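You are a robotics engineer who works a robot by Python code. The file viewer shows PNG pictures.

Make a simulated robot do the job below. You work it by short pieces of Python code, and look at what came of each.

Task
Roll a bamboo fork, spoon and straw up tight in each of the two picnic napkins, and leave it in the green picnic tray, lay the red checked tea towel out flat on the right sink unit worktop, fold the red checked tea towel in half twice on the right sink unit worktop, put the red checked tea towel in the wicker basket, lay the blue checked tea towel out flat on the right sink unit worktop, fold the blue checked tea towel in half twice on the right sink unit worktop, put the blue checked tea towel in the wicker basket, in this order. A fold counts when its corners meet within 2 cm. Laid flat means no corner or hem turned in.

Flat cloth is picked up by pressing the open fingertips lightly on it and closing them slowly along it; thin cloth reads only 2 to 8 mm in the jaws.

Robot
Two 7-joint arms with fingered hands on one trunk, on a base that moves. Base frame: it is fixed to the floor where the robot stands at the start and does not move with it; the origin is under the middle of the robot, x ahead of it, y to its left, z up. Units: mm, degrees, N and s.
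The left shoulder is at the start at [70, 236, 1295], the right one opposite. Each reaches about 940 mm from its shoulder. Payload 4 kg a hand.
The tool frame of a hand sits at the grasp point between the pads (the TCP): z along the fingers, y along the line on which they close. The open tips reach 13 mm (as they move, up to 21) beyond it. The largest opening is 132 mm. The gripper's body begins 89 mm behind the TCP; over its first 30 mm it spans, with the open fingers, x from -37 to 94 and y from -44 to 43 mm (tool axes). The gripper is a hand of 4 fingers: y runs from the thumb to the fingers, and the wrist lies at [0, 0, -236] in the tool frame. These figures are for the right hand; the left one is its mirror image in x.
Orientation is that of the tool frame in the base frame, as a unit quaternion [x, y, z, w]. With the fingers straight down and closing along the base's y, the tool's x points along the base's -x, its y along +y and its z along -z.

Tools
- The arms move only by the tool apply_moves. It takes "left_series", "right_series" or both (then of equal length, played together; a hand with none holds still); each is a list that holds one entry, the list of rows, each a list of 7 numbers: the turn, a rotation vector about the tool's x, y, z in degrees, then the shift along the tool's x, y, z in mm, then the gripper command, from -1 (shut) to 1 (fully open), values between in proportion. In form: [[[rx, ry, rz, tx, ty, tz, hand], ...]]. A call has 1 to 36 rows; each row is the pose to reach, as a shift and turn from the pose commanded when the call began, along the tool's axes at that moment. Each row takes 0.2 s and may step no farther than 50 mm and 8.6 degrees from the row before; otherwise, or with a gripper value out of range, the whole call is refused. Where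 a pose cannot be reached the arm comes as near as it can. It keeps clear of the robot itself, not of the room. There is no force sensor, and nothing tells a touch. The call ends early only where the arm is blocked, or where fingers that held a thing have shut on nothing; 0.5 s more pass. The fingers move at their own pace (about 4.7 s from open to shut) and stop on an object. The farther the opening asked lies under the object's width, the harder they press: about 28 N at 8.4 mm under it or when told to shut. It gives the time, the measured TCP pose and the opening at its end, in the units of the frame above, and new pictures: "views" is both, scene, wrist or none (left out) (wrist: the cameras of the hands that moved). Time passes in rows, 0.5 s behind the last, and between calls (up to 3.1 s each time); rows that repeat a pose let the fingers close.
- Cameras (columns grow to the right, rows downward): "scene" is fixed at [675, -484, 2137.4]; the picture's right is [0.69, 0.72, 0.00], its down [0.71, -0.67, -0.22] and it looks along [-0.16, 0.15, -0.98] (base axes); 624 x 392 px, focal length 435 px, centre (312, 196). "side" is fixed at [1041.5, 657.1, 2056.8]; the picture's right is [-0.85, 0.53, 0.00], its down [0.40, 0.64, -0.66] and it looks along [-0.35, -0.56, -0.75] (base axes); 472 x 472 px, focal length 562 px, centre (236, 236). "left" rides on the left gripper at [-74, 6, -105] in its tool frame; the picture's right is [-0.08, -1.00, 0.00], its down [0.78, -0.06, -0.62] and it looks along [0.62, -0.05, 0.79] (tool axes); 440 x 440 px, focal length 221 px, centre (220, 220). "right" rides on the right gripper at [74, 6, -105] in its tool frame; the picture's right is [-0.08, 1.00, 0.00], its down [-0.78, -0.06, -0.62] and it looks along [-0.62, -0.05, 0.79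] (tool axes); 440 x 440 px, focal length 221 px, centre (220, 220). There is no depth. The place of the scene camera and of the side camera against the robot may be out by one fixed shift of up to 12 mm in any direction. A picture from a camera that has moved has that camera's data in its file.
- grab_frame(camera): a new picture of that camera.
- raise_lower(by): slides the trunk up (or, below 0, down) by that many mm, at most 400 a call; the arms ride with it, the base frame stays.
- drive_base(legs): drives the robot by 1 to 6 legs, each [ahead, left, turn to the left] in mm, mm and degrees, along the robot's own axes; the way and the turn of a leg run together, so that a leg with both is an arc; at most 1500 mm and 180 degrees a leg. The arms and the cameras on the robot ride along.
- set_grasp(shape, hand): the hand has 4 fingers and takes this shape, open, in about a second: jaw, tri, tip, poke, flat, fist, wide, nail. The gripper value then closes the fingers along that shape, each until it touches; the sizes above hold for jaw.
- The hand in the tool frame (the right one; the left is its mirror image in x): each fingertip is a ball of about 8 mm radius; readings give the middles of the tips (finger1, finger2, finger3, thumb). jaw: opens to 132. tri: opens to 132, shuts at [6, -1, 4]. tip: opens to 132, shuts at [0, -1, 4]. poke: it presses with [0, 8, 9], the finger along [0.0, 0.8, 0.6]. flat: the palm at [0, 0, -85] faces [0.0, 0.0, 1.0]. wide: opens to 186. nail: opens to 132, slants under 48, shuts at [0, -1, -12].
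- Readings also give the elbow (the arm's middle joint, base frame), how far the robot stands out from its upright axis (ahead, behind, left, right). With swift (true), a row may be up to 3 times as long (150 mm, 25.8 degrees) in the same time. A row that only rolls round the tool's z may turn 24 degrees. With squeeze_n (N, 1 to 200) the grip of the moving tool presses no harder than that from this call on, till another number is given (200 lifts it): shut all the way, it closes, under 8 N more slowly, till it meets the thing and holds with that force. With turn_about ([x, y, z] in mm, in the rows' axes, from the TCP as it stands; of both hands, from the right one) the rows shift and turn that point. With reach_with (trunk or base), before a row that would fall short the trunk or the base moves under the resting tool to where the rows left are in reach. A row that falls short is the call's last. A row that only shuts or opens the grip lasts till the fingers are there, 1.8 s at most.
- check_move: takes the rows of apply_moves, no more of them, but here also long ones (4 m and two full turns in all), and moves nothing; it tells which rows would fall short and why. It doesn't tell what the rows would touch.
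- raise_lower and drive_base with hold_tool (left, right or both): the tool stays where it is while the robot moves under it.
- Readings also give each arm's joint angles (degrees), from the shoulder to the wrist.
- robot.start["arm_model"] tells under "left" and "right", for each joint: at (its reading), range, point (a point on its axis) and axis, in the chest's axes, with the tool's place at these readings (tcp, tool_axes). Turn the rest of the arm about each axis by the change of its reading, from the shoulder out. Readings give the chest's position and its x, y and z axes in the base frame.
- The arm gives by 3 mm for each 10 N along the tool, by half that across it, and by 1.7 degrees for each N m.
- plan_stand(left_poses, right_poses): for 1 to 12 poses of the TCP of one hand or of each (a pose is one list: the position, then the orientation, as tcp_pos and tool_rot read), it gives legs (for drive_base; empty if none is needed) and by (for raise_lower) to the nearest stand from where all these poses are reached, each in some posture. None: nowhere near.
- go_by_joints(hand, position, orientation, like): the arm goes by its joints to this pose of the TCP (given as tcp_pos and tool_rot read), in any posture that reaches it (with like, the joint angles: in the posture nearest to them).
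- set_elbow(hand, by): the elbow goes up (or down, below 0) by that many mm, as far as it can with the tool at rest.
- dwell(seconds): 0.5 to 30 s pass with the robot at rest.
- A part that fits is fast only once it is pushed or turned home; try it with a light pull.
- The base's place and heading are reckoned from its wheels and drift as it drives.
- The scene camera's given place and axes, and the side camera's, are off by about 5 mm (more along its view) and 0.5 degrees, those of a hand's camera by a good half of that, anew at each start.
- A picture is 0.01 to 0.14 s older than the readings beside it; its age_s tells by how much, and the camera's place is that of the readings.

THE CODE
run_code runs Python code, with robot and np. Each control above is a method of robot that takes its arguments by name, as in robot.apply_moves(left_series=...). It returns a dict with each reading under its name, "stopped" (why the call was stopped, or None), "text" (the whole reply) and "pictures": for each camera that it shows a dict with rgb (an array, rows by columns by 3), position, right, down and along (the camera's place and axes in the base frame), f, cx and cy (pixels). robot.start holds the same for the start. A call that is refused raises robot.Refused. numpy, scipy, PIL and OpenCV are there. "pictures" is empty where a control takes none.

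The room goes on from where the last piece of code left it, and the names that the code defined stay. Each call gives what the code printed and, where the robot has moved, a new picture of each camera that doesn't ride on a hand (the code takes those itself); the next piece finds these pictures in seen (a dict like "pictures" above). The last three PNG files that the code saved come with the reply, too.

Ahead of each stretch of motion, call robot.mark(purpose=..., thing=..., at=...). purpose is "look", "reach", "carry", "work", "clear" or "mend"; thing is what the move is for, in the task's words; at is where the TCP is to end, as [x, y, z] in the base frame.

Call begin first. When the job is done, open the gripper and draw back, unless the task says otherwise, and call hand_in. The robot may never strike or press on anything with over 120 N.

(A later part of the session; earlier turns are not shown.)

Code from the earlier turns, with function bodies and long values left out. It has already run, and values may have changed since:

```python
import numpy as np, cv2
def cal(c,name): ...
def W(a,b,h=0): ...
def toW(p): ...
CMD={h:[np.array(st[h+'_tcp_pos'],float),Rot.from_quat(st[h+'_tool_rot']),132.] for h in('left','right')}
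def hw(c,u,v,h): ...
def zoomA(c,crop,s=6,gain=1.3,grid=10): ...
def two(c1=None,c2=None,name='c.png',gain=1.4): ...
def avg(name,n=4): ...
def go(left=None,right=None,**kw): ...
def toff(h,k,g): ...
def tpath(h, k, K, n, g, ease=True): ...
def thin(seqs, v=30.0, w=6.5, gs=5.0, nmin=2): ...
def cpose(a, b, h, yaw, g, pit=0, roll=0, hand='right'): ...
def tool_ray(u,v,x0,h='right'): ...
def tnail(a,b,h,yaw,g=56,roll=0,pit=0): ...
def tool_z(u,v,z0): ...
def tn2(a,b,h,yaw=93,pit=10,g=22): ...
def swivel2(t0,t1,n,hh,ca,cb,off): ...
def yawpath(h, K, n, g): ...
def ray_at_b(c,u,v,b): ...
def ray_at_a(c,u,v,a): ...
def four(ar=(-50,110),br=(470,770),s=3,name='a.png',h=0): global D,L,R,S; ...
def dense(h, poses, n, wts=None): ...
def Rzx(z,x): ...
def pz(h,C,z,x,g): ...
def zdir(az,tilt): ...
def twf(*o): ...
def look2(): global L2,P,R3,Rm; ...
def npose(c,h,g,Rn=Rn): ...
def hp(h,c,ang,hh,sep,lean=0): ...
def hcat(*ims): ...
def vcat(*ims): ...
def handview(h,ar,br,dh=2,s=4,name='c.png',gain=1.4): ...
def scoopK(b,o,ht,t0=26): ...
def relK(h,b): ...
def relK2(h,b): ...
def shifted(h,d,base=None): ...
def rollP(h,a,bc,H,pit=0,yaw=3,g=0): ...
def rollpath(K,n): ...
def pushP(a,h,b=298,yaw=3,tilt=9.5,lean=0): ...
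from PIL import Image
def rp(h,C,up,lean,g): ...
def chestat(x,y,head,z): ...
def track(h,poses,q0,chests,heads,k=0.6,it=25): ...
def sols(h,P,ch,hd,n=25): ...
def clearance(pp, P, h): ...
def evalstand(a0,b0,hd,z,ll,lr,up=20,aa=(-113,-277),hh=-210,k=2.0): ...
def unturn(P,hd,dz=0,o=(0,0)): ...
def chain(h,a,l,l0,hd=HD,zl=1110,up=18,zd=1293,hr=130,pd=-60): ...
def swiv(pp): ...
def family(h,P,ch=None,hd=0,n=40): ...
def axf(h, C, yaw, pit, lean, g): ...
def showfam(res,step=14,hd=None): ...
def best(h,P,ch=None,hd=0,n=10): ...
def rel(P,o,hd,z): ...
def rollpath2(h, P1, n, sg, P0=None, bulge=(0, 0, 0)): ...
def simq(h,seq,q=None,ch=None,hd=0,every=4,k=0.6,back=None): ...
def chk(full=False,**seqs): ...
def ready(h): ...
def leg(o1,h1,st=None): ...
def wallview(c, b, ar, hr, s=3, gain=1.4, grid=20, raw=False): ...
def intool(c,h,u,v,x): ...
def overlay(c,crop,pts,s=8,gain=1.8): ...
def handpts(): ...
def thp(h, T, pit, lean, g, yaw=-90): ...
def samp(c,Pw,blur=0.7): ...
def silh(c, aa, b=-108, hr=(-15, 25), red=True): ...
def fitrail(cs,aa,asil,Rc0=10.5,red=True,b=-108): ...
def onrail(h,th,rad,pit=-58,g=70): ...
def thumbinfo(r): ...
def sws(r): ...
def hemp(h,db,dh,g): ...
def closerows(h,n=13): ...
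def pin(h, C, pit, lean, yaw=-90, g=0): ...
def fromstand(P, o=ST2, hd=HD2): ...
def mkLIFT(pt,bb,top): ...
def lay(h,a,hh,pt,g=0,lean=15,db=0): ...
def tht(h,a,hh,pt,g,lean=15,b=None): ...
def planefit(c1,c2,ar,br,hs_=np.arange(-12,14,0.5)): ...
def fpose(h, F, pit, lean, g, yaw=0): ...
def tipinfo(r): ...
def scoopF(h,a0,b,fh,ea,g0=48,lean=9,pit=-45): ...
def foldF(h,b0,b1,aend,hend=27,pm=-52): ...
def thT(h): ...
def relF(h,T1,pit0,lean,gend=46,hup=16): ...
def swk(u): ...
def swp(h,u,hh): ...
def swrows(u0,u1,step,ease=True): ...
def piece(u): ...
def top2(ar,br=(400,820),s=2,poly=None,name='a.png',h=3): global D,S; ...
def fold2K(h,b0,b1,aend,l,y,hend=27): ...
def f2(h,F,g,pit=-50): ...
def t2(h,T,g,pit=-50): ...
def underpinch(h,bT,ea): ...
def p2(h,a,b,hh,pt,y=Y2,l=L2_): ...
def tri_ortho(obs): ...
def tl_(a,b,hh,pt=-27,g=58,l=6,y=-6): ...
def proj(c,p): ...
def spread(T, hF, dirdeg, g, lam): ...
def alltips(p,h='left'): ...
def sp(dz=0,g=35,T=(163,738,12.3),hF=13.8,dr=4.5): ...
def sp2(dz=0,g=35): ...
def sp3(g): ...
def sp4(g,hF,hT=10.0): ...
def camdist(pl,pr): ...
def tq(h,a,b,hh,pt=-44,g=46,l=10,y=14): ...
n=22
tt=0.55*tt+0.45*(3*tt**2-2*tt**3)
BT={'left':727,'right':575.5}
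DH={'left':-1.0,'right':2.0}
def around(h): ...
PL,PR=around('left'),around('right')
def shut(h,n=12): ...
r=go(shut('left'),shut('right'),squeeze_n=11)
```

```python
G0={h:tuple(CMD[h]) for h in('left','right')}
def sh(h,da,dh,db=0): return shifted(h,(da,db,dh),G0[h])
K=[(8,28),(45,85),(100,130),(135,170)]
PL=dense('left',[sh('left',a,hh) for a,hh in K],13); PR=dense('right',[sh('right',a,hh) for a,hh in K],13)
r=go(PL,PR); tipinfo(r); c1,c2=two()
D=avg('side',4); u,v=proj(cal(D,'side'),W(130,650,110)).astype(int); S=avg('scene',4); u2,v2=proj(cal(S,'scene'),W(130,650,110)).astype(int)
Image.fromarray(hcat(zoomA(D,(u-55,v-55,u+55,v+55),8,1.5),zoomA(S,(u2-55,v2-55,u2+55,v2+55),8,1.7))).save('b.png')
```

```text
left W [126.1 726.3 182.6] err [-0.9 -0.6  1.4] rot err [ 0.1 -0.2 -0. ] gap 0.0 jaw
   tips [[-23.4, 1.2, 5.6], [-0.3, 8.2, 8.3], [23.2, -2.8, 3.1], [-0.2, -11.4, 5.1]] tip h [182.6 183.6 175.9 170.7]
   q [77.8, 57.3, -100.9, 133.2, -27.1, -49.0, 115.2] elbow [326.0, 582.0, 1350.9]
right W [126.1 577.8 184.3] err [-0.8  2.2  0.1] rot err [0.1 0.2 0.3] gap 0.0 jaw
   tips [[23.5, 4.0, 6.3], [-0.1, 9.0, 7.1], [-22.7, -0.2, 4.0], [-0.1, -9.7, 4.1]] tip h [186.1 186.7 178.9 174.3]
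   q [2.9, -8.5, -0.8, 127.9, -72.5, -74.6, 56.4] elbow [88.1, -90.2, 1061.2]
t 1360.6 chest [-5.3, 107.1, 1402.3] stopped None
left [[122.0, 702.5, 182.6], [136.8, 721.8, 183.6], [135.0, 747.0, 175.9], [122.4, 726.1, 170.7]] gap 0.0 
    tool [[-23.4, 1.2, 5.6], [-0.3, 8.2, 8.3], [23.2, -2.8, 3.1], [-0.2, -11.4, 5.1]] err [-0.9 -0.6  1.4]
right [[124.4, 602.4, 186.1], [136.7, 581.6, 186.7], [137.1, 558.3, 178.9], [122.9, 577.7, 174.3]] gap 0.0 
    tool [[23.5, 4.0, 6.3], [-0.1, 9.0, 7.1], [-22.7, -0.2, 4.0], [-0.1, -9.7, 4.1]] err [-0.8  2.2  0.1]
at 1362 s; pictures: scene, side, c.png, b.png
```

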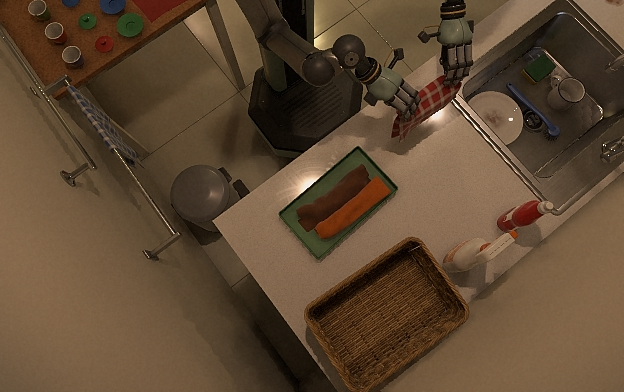

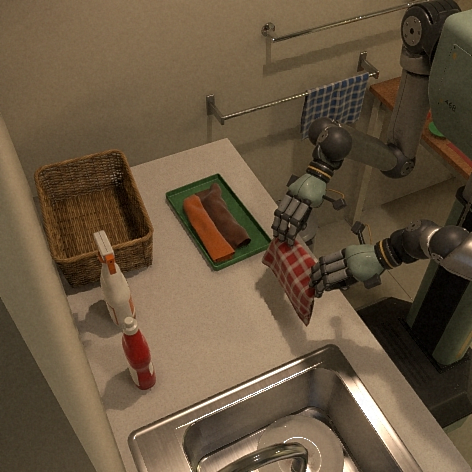

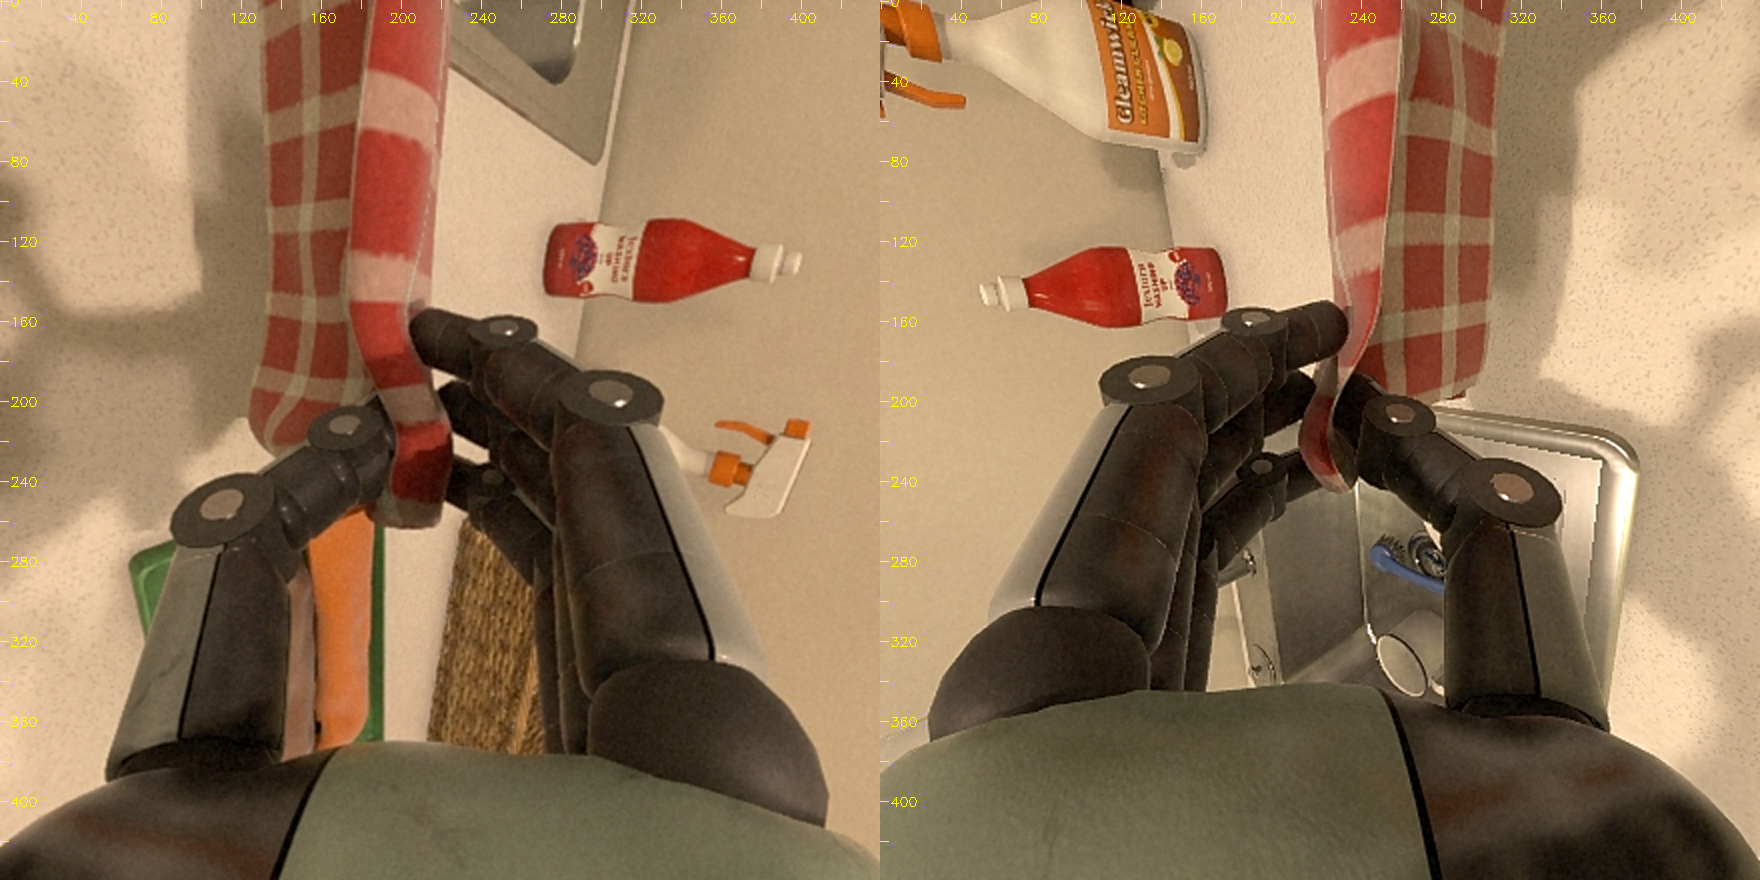

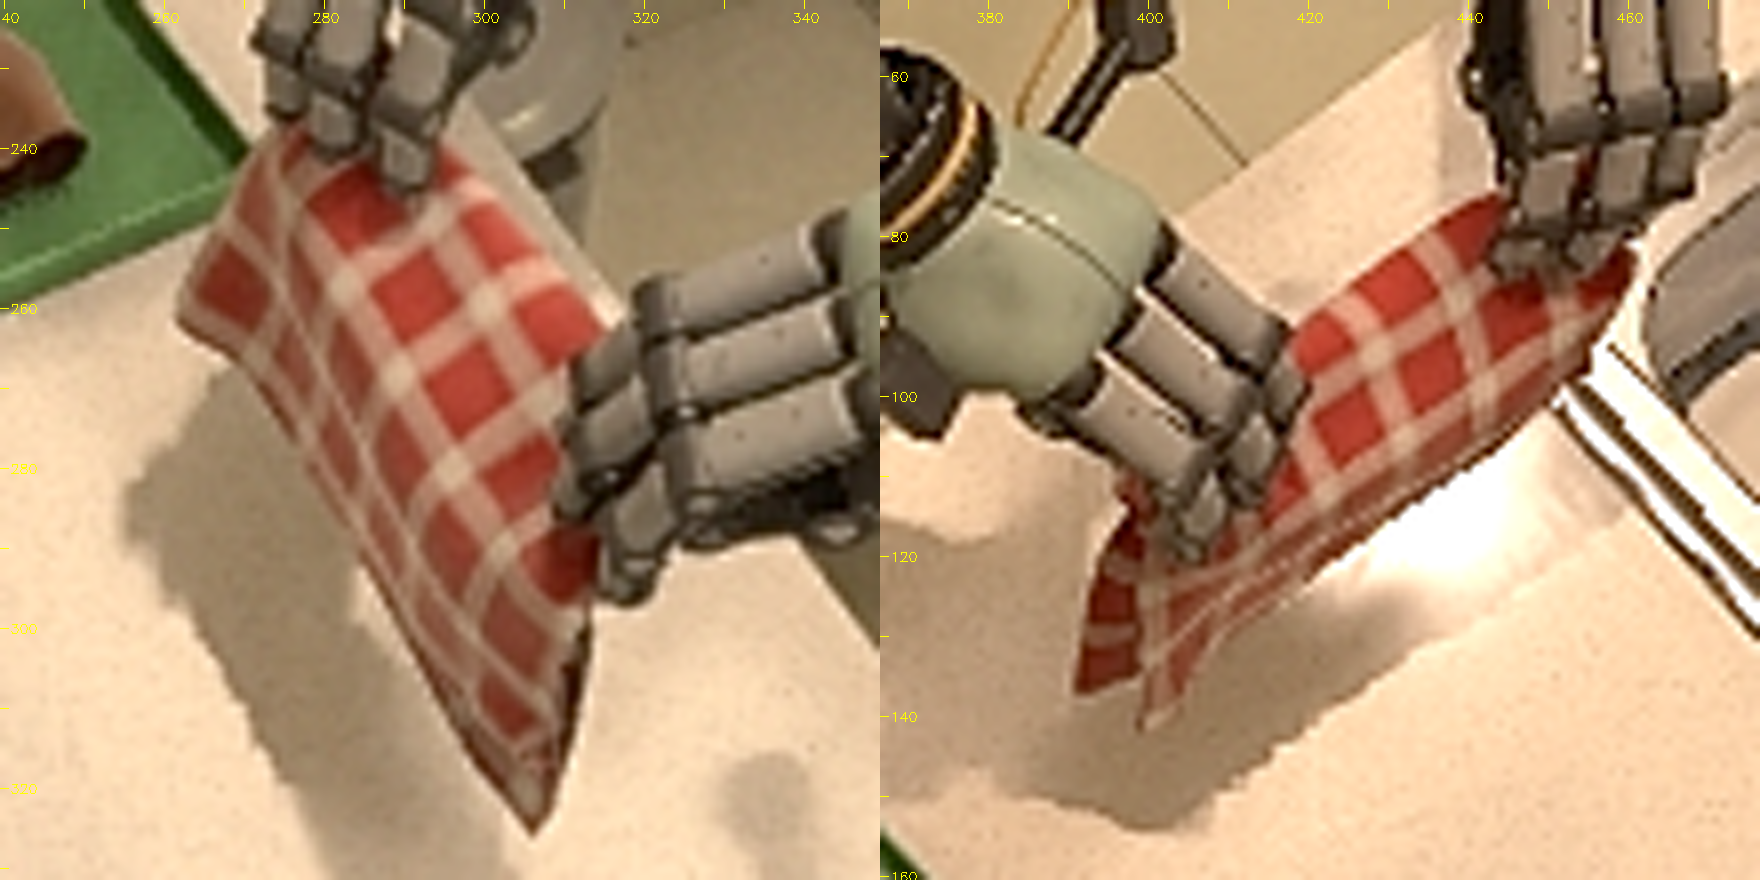

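```python
D=avg('side',8); c2=avg('left',6); c1=avg('right',6)
Image.fromarray(hcat(zoomA(D,(285,285,330,335),18,1.6,5),zoomA(c2,(250,150,330,220),12,1.8,5))).save('b.png')
Image.fromarray(zoomA(c1,(100,0,240,240),5,1.8,10)).save('a.png')
print(toW(c2['position']).round(),toW(c1['position']).round(), proj(c1,W(160,745,55)).round(),proj(c2,W(160,745,55)).round(),toW(D['position']).round())
```

```text
[ 30. 695. 261.] [ 32. 611. 264.] [142. -28.] [291. 194.] [ 585. 1282. 1147.]
at 1362 s; pictures: b.png, a.png
```

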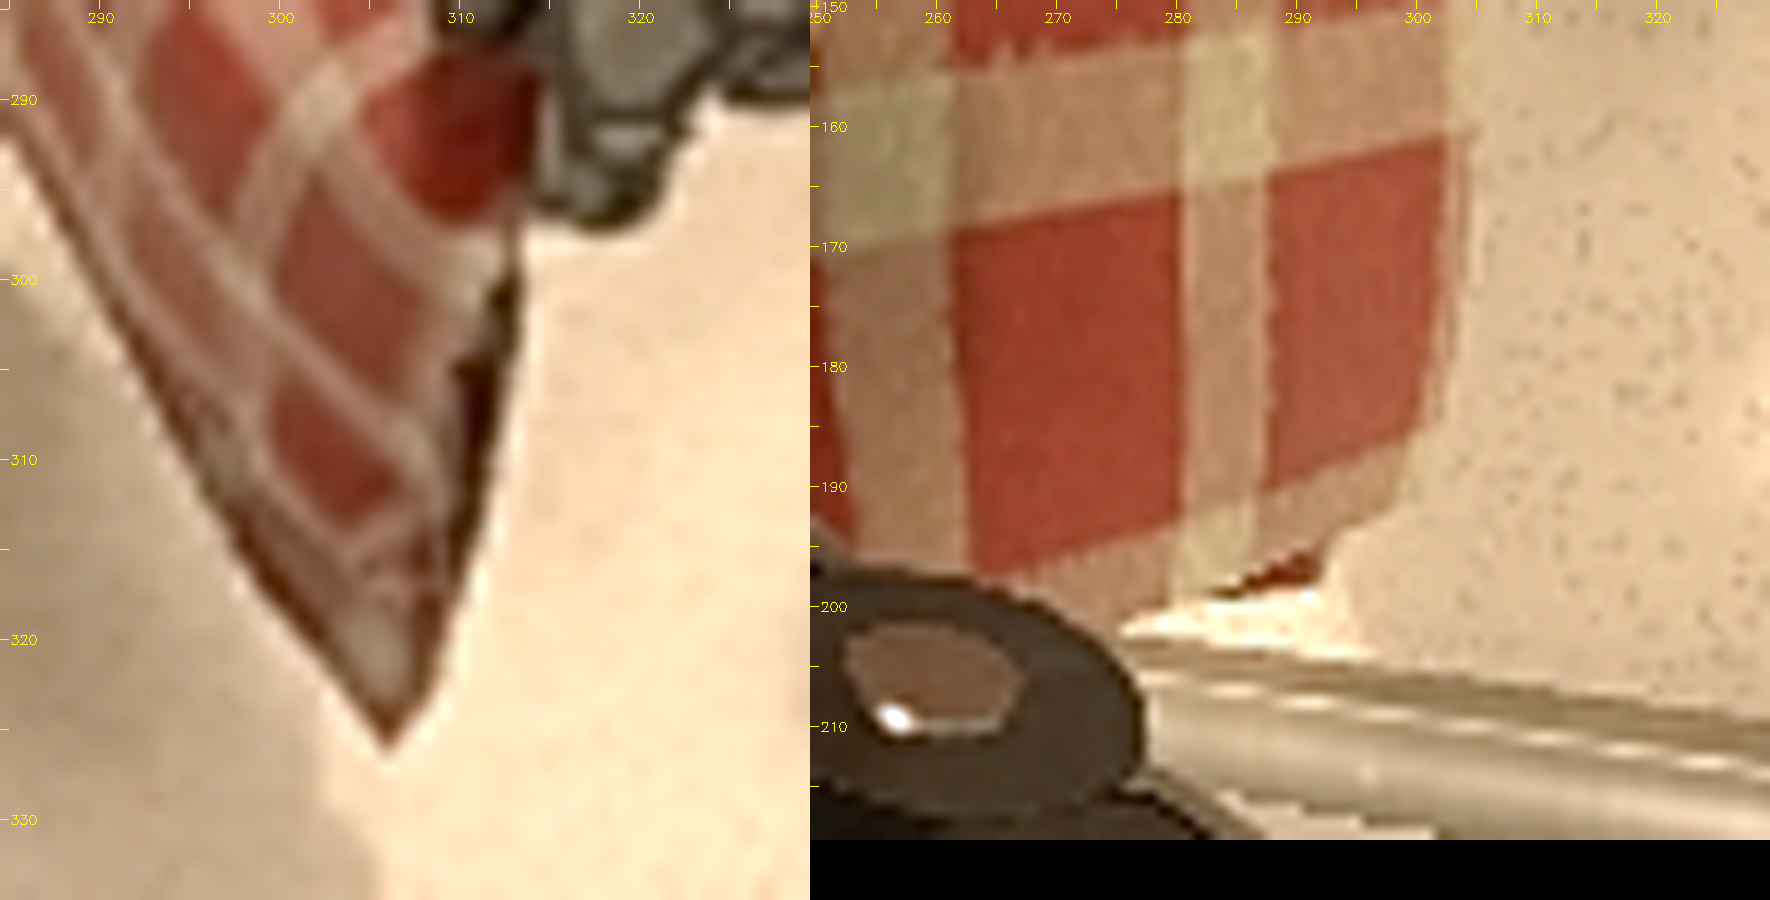

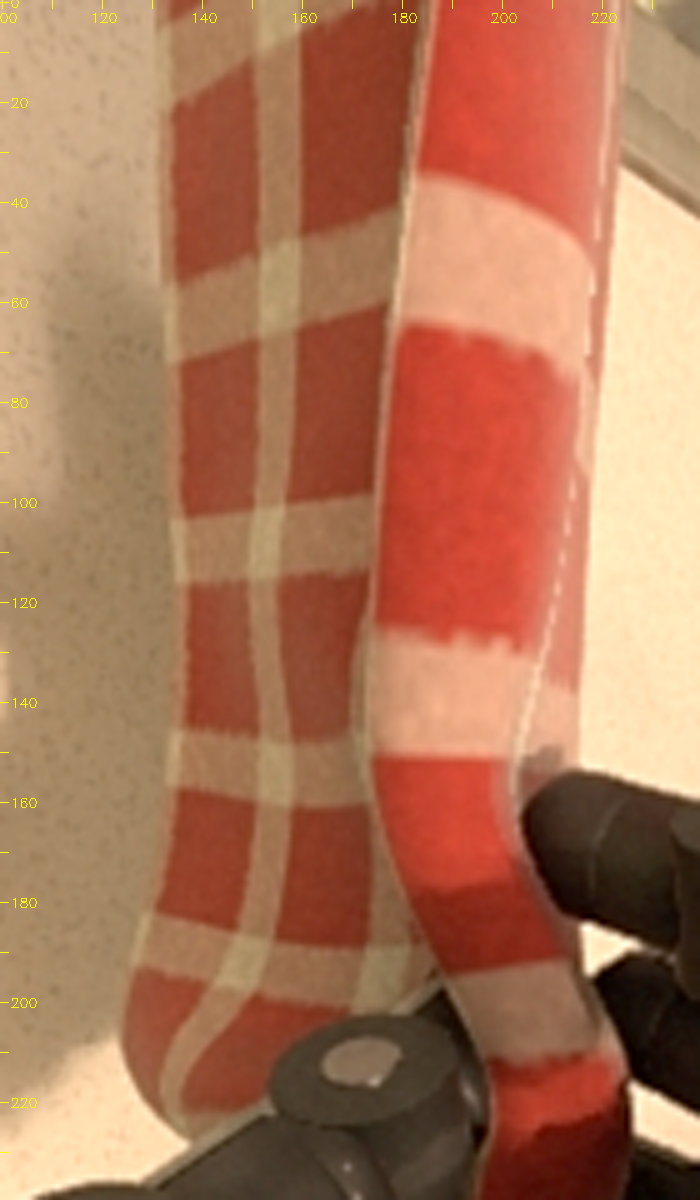

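```python
K=[(165,150),(170,122),(152,100),(122,74),(90,42),(66,17),(60,10)]
PL=dense('left',[sh('left',a,hh) for a,hh in K],16); PR=dense('right',[sh('right',a,hh) for a,hh in K],16)
r=go(PL,PR); tipinfo(r); c1,c2=two(); top2((0,230),(510,790),s=3,h=6)
```

```text
left W [ 51.4 726.1  23.3] err [-0.6 -0.7  2.1] rot err [-0.  -0.2 -0.2] gap 0.0 jaw
   tips [[-23.4, 1.2, 5.6], [-0.3, 8.2, 8.3], [23.2, -2.8, 3.1], [-0.2, -11.4, 5.1]] tip h [23.4 24.4 16.5 11.4]
   q [54.0, 51.6, -119.2, 122.8, 33.3, -47.4, 66.9] elbow [299.0, 565.0, 1249.0]
right W [ 52.8 578.2  25.2] err [0.9 2.6 1. ] rot err [-0.4  0.2 -0.1] gap 0.0 jaw
   tips [[23.5, 4.0, 6.3], [-0.1, 9.0, 7.1], [-23.1, 0.8, 4.0], [-0.1, -9.7, 4.1]] tip h [27.  27.7 20.7 15.1]
   q [-14.9, 22.6, -33.5, 121.1, 3.1, -45.9, 20.2] elbow [-38.3, -245.0, 1077.9]
t 1365.2 chest [-6.7, 106.8, 1400.9] stopped None
left [[47.4, 702.3, 23.4], [62.1, 721.6, 24.4], [60.3, 746.8, 16.5], [47.7, 725.9, 11.4]] gap 0.0 
    tool [[-23.4, 1.2, 5.6], [-0.3, 8.2, 8.3], [23.2, -2.8, 3.1], [-0.2, -11.4, 5.1]] err [-0.6 -0.7  2.1]
right [[51.0, 602.7, 27.0], [63.4, 582.0, 27.7], [64.7, 558.4, 20.7], [49.7, 578.1, 15.1]] gap 0.0 
    tool [[23.5, 4.0, 6.3], [-0.1, 9.0, 7.1], [-23.1, 0.8, 4.0], [-0.1, -9.7, 4.1]] err [0.9 2.6 1. ]
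at 1365 s; pictures: scene, side, c.png, a.png
```

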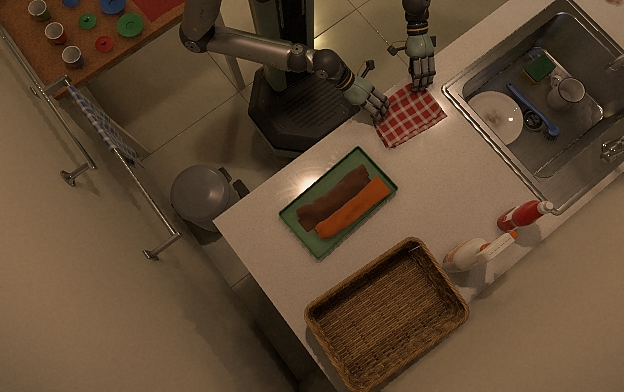

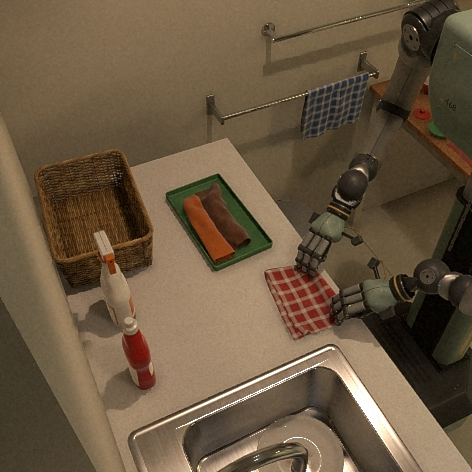

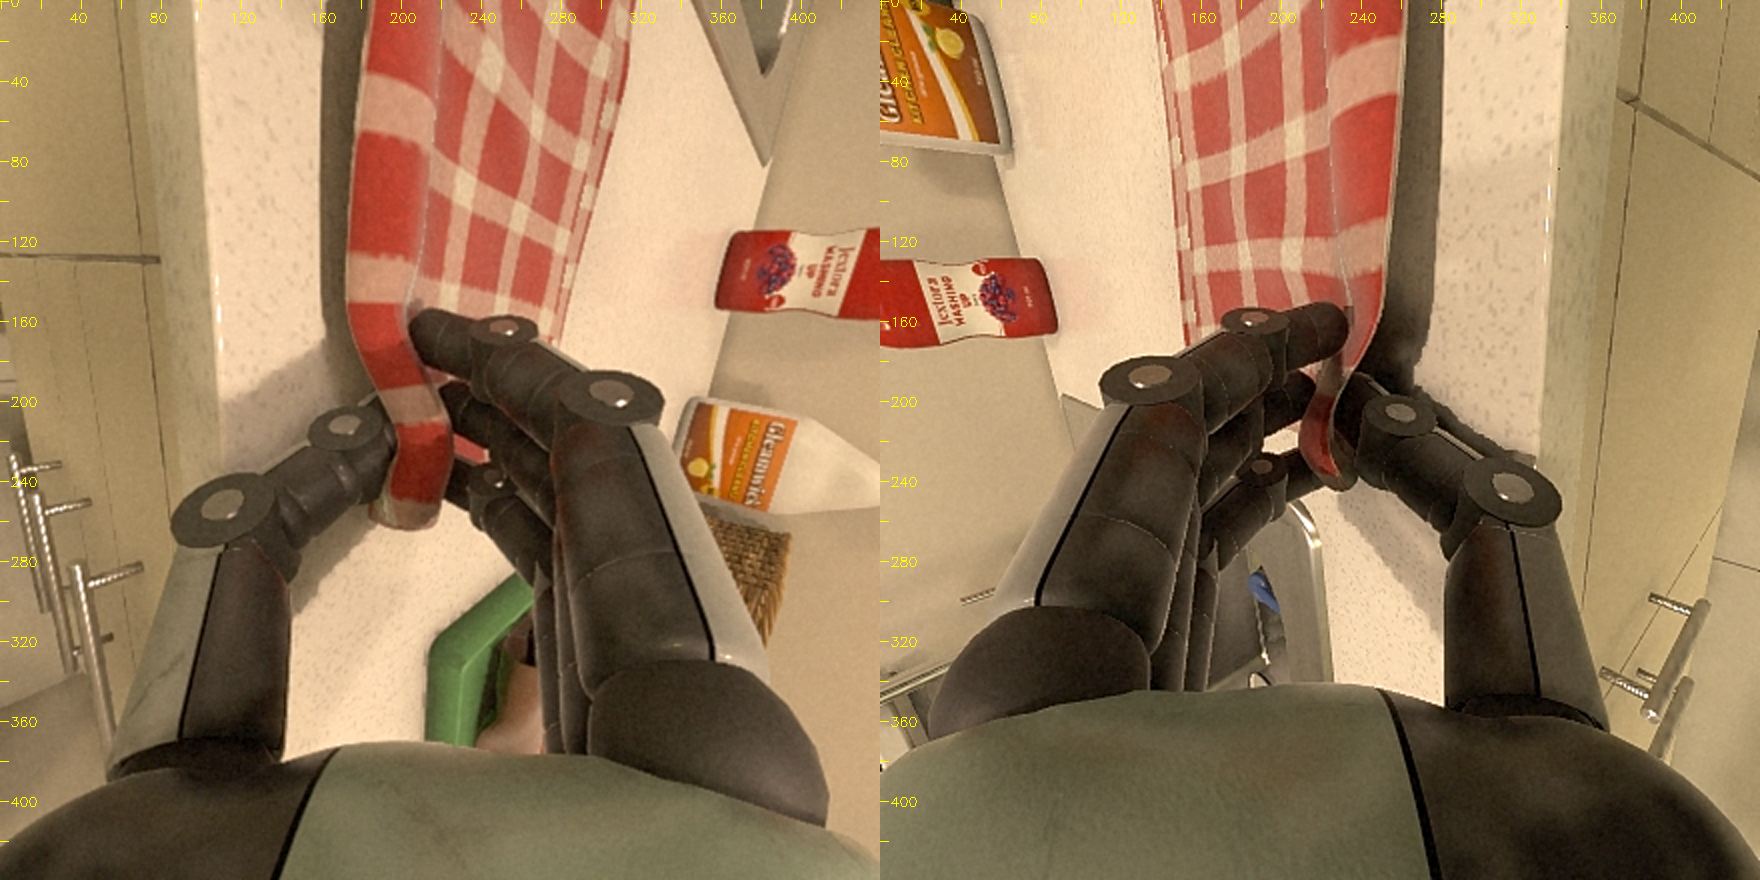

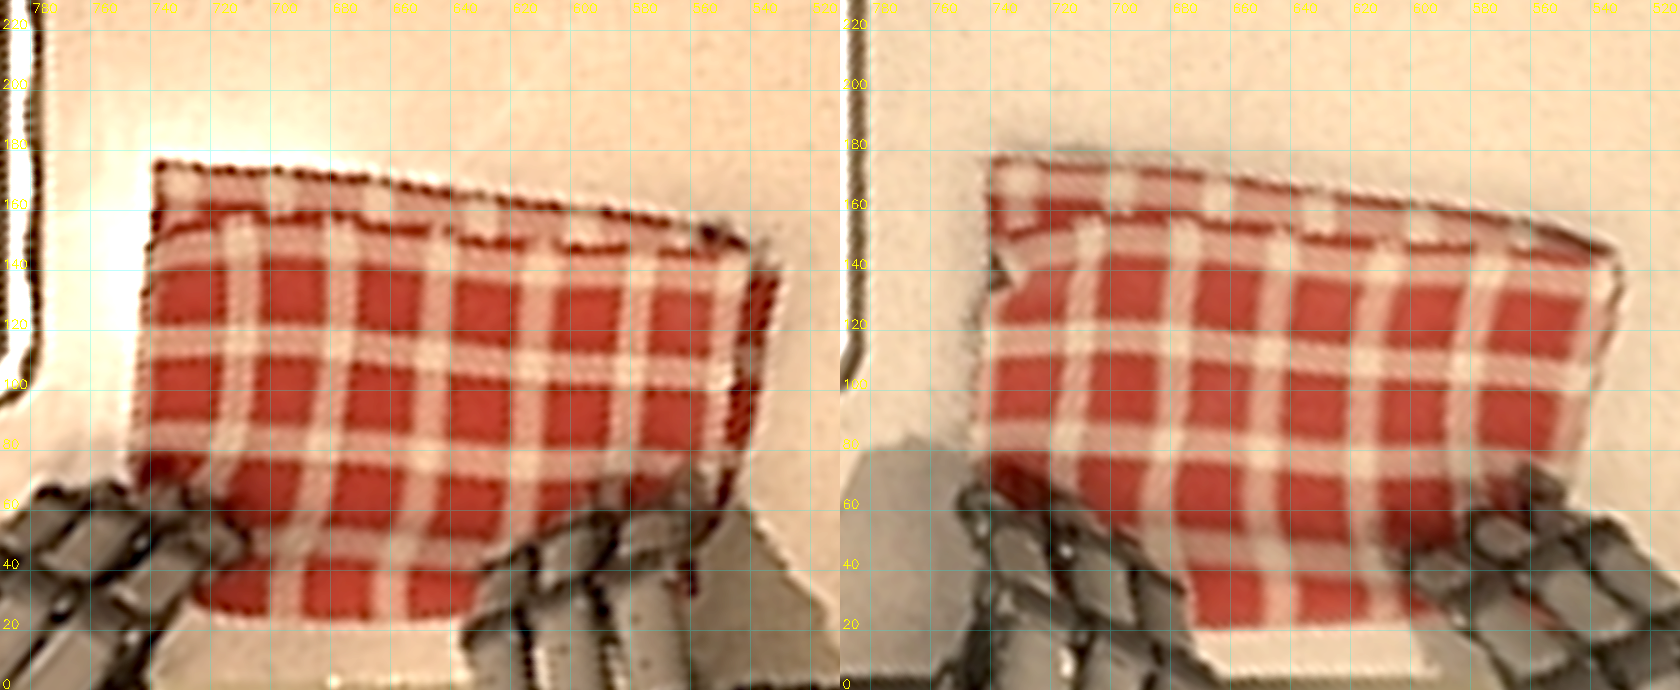

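```python
def ts(a,b,hh,pt=-35,g=58,l=-8,y=-80): return thp('left',(a,b,hh),pt,l,g,y)
T0=alltips(CMD['left'])[3]; print(T0)
P1=[t2('left',(T0[0]-d,727,9.3),g) for d,g in[(0,6),(1,12),(4,18),(10,24),(18,30),(28,35),(38,40)]]
save=list(CMD['left']); CMD['left']=list(P1[-1])
P2=dense('left',[thp('left',(8,738,32),-47,8,48,-22),thp('left',(70,775,52),-42,0,58,-52),ts(128,775,30),ts(136,765,22)],17); CMD['left']=save
print(chk(left=P1+P2)); q=simq('left',P1+P2,every=3)
print([camdist(p,CMD['right']) for p in P1+P2]); print([np.array(alltips(p))[:,2].min() for p in P2]); print(toW(P2[-1][0]+P2[-1][1].apply([-74,6,-105])).round(),alltips(P2[-1]))
```

```text
[48.5, 727.0, 11.0]
OK
   left 2 0.0 m 24 [  44.   48. -101.  120.   18.  -46.   66.] sw 94 elb [-212. 1126.  303.]
   left 5 0.0 m 21 [ 36.  49. -95. 123.  19. -47.  59.] sw 89 elb [-239. 1129.  288.]
   left 8 0.0 m 17 [ 36.  53. -88. 127.   5. -47.  65.] sw 89 elb [-249. 1145.  304.]
   left 11 0.0 m 17 [ 42.  56. -82. 127. -17. -39.  73.] sw 88 elb [-239. 1158.  332.]
   left 14 0.0 m 25 [ 49.  55. -78. 119. -33. -25.  73.] sw 86 elb [-214. 1156.  350.]
   left 17 0.0 m 34 [ 54.  51. -77. 110. -42. -15.  64.] sw 84 elb [-184. 1141.  355.]
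   left 20 0.0 m 37 [ 58.  45. -79. 101. -47.  -9.  53.] sw 83 elb [-153. 1118.  355.]
   left 23 0.0 m 36 [ 59.  40. -80.  94. -48.  -7.  48.] sw 82 elb [-133. 1097.  351.]
[86, 85, 85, 85, 85, 86, 88, 94, 102, 110, 119, 128, 138, 148, 158, 167, 173, 177, 181, 185, 188, 191, 190, 185]
[np.float64(18.1), np.float64(27.0), np.float64(33.1), np.float64(37.6), np.float64(41.8), np.float64(45.6), np.float64(48.7), np.float64(50.9), np.float64(52.0), np.float64(51.2), np.float64(48.5), np.float64(44.5), np.float64(39.9), np.float64(35.3), np.float64(31.1), np.float64(26.7), np.float64(22.0)]
[ 46. 768. 128.] [[124.9, 697.4, 62.2], [147.0, 703.2, 64.8], [169.2, 708.9, 67.4], [136.0, 765.0, 22.0]]
at 1365 s; pictures: scene, side
```

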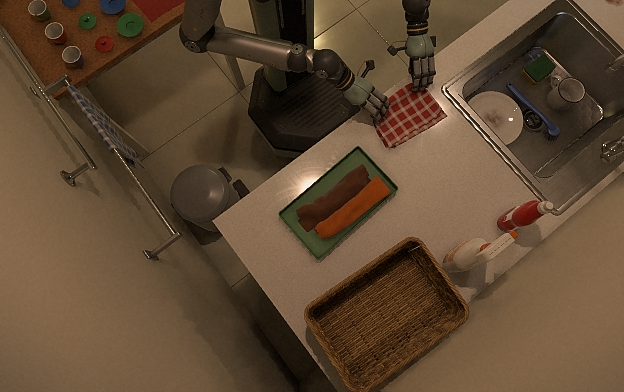

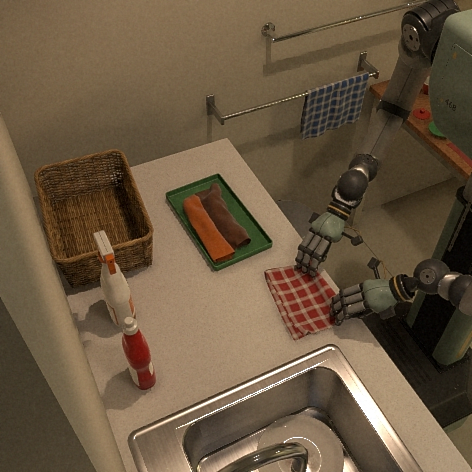

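```python
robot.mark(purpose='mend',thing='red checked tea towel',at=list(P2[-1][0]))
r=go(left=P1+P2); tipinfo(r); c2=avg('left',4); cJ=c2
u,v=proj(c2,W(138,738,10)).astype(int); print(u,v)
Image.fromarray(zoomA(c2,(u-80,v-65,u+80,v+65),9,1.6)).save('b.png'); two(c2=c2)
```

```text
left W [140.4 735.6  48.4] err [-0.2 -0.1  0.8] rot err [0. 0. 0.] gap 56.1 jaw
   tips [[-23.1, 35.8, 5.8], [0.7, 35.9, 5.0], [22.4, 35.9, 4.8], [0.3, -38.0, 4.0]] tip h [61.6 65.  67.7 23.4]
   q [84.1, 48.1, -117.6, 103.6, -24.4, -2.2, 62.5] elbow [363.1, 542.0, 1359.9]
t 1370.6 chest [-5.5, 106.6, 1400.8] stopped None
left [[124.6, 697.8, 61.6], [147.4, 704.1, 65.0], [168.2, 709.6, 67.7], [136.3, 764.2, 23.4]] gap 56.1 
    tool [[-23.1, 35.8, 5.8], [0.7, 35.9, 5.0], [22.4, 35.9, 4.8], [0.3, -38.0, 4.0]] err [-0.2 -0.1  0.8]
right [[47.2, 598.4, 25.9], [62.6, 579.7, 27.1], [63.9, 556.1, 20.3], [49.8, 575.7, 15.0]] gap 0.0 
    tool [[22.7, 1.5, 3.8], [-0.1, 9.0, 7.1], [-23.1, 0.8, 4.0], [-0.4, -8.9, 4.4]] err [0.1 0.3 0.5]
255 179
at 1371 s; pictures: scene, side, b.png, c.png
```

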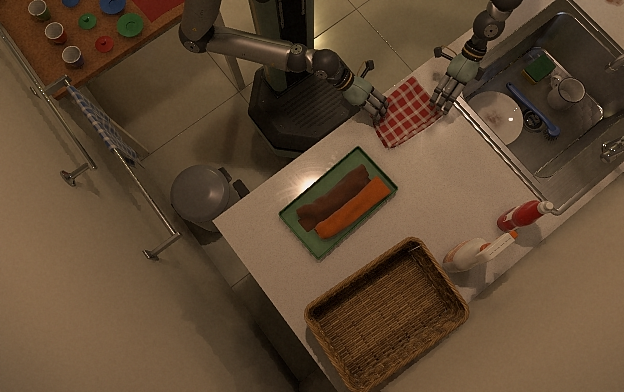

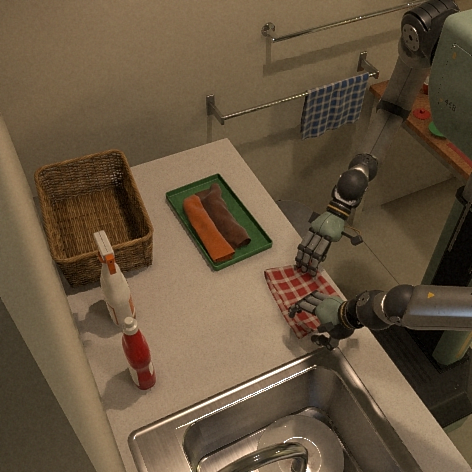

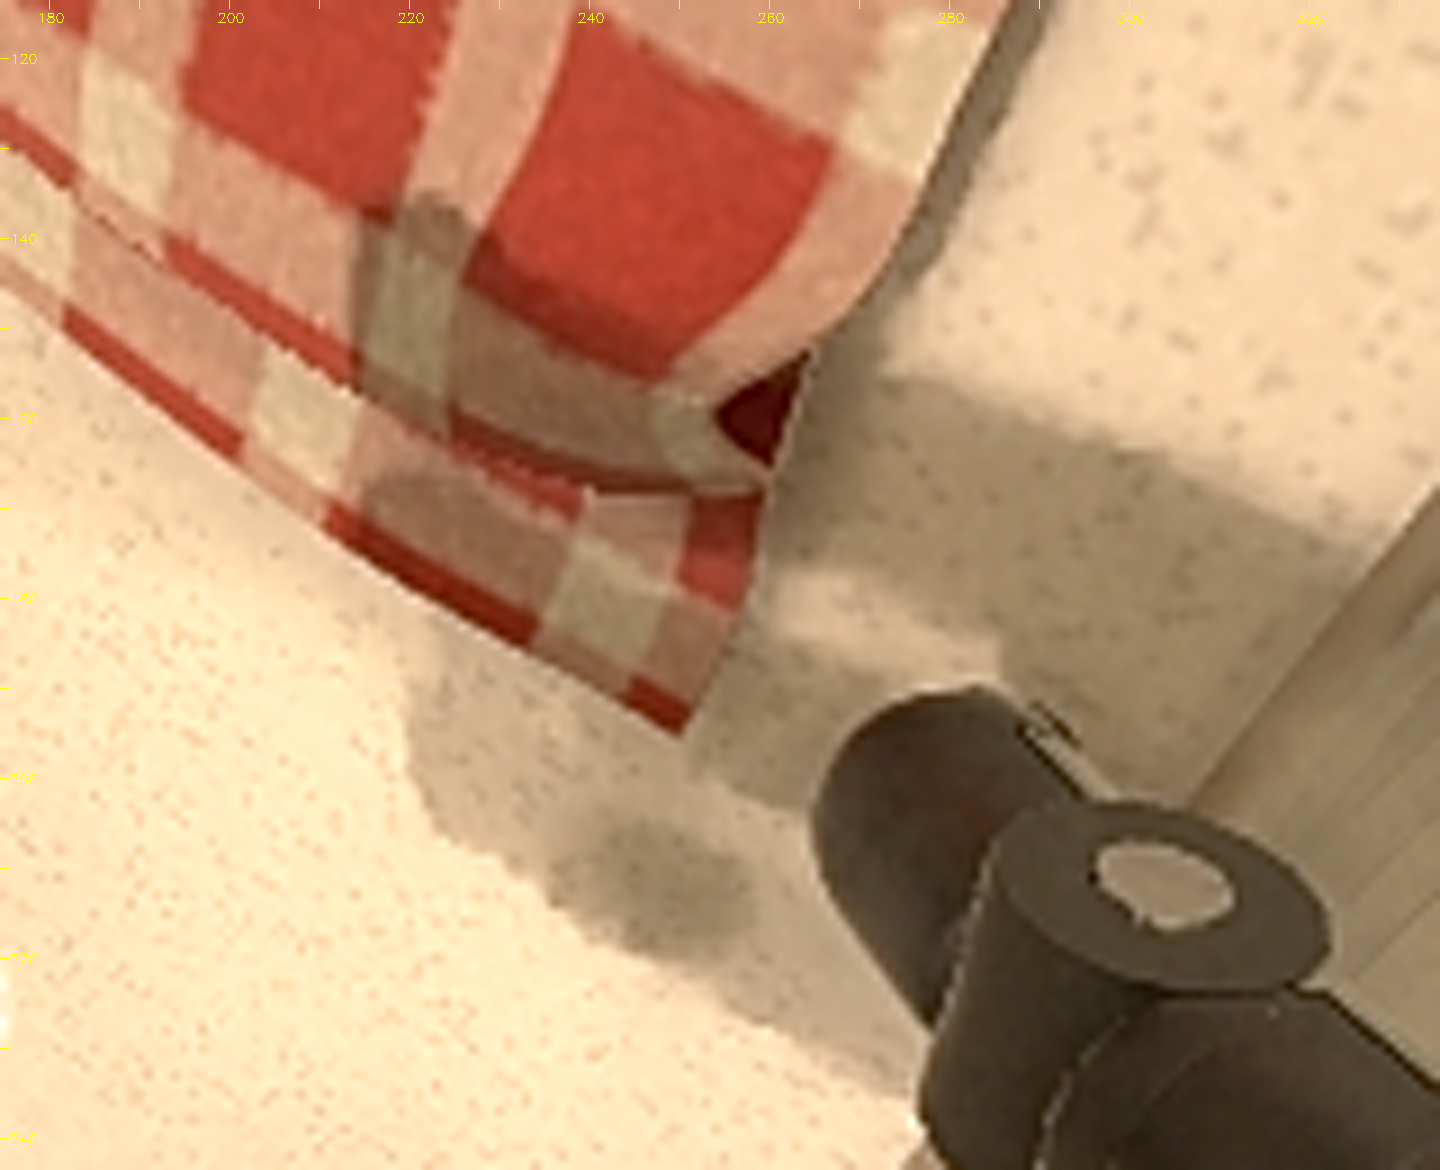

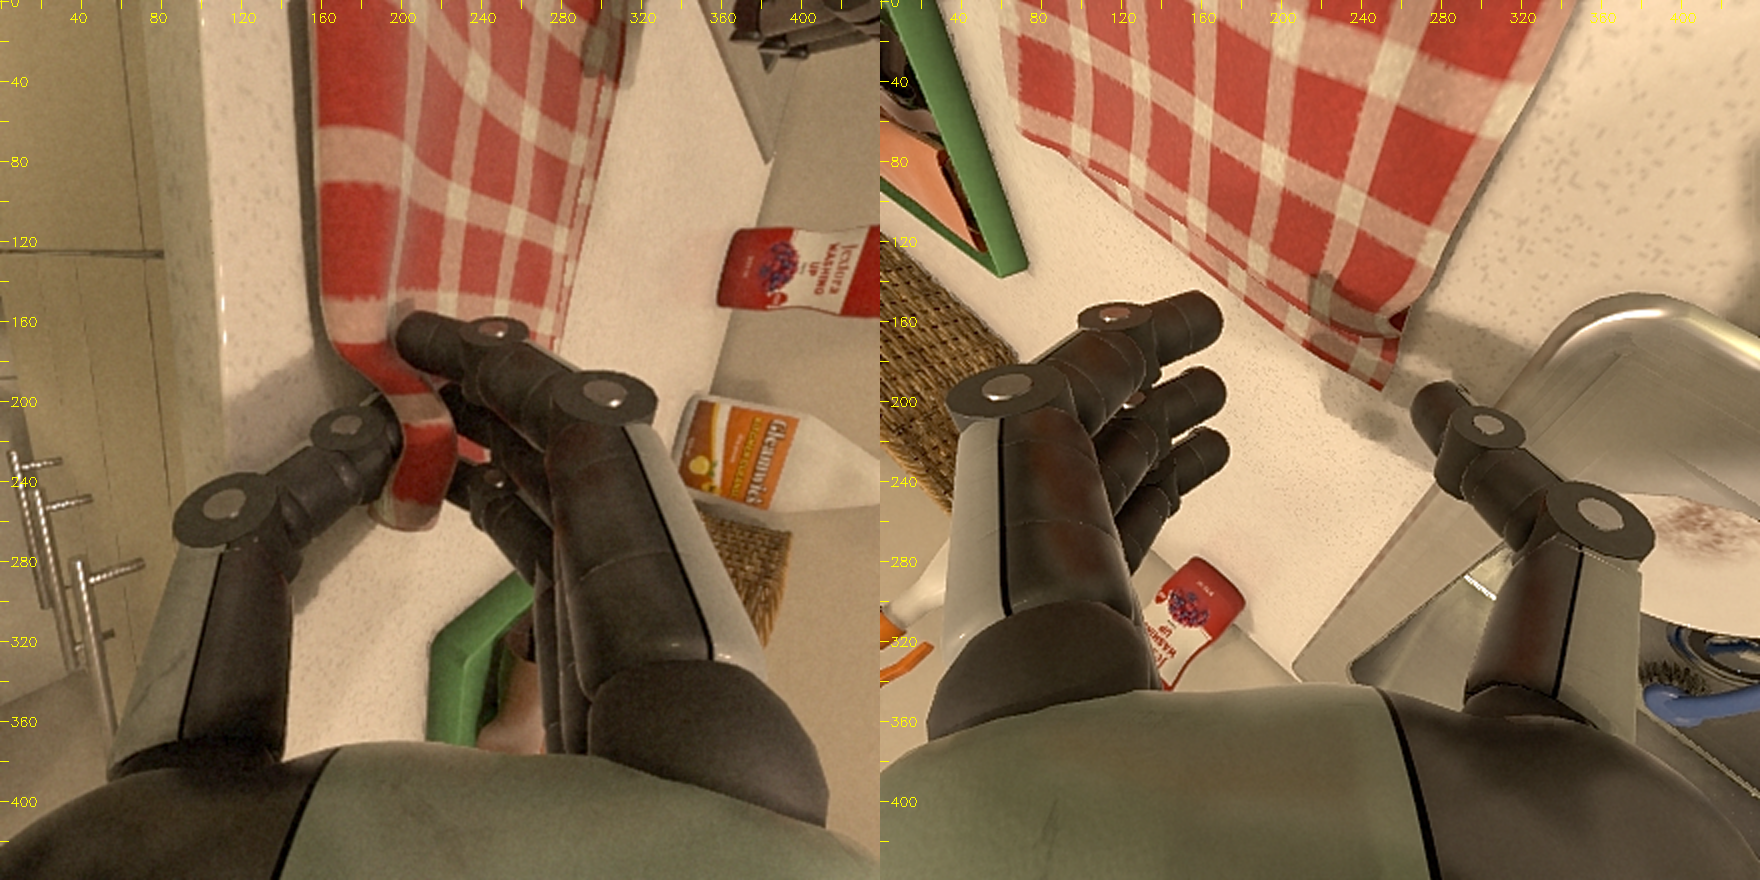

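```python
for nm,(u,v) in dict(C=(250,195),tip=(260,167),crest=(253.5,159.5),back=(264.5,152),s2=(276.5,134.5)).items():
    print(nm,[hw(cJ,u,v,h)[:2].tolist() for h in(7,12,17,22)])
print('thumb',hw(cJ,279,204,23.4))
top2((90,190),(690,790),s=8,h=8)
```

```text
C [[155.4, 738.1], [150.8, 739.3], [146.3, 740.6], [141.7, 741.9]]
tip [[130.2, 736.2], [126.7, 737.6], [123.2, 739.0], [119.7, 740.3]]
crest [[128.0, 730.2], [124.6, 731.8], [121.2, 733.4], [117.7, 735.0]]
back [[119.3, 734.9], [116.3, 736.4], [113.2, 737.8], [110.1, 739.2]]
s2 [[106.1, 737.3], [103.5, 738.6], [101.0, 739.9], [98.5, 741.2]]
thumb [133.5 760.7  23.4]
at 1371 s; pictures: a.png
```

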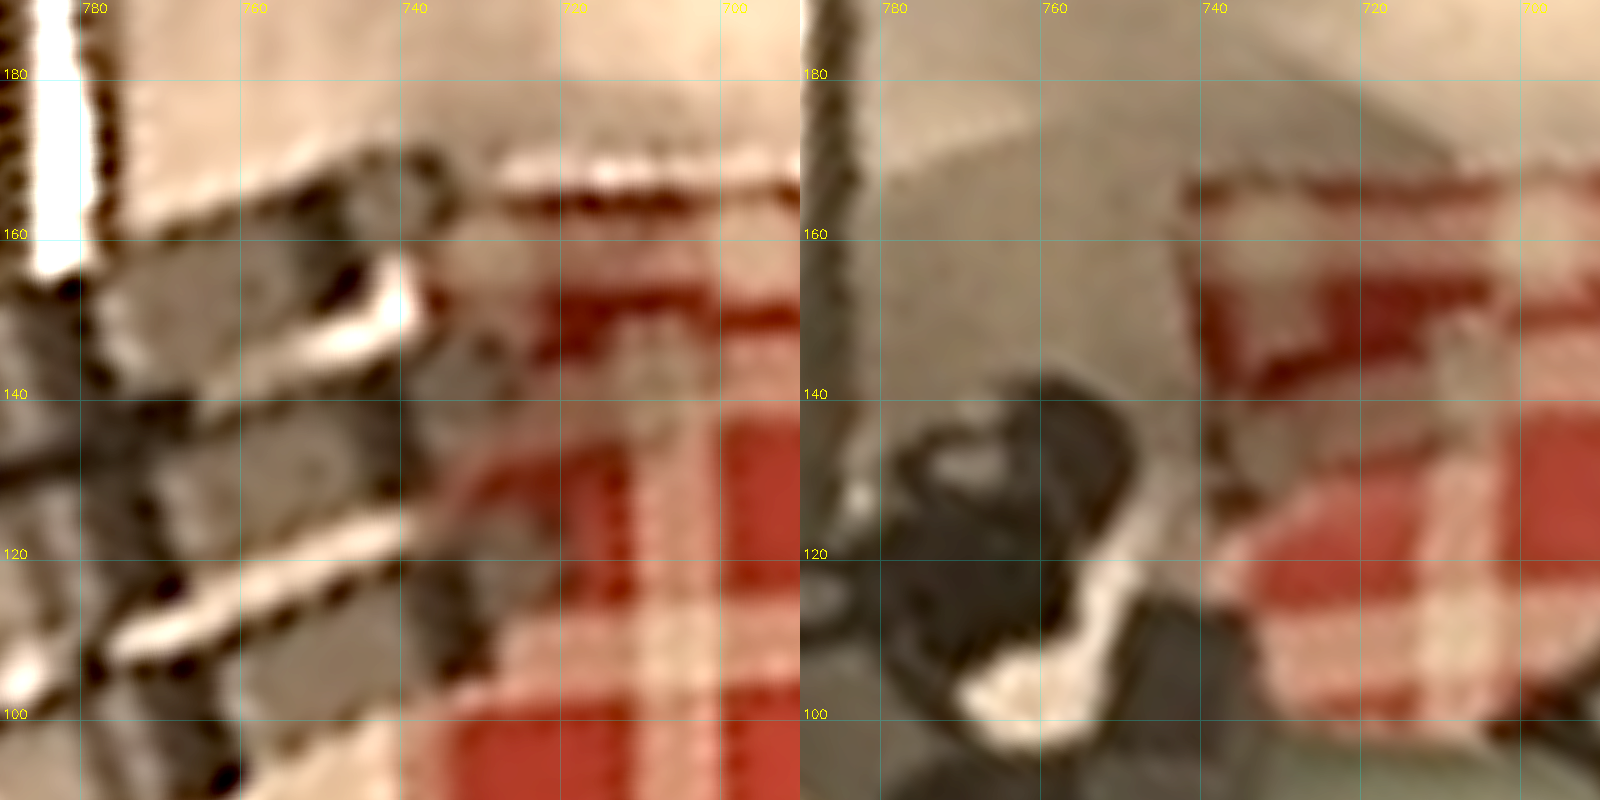

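```python
r=go(left=dense('left',[ts(127,753,16)],3)); c2=avg('left',4); cK=c2
Image.fromarray(zoomA(c2,(200,130,330,250),11,1.6)).save('b.png')
```

```text
left W [131.3 723.7  42.7] err [-0.3  0.   1.1] rot err [-0.1  0.   0. ] gap 56.1 jaw
   tips [[-23.1, 35.8, 5.8], [0.7, 35.9, 5.0], [22.4, 35.9, 4.8], [0.3, -38.0, 4.0]] tip h [55.9 59.4 62.  17.7]
   q [82.9, 47.2, -117.4, 104.7, -23.8, -4.4, 63.1] elbow [366.2, 538.1, 1355.0]
t 1371.7 chest [-5.7, 106.8, 1400.8] stopped None
at 1372 s; pictures: scene, side, b.png
```

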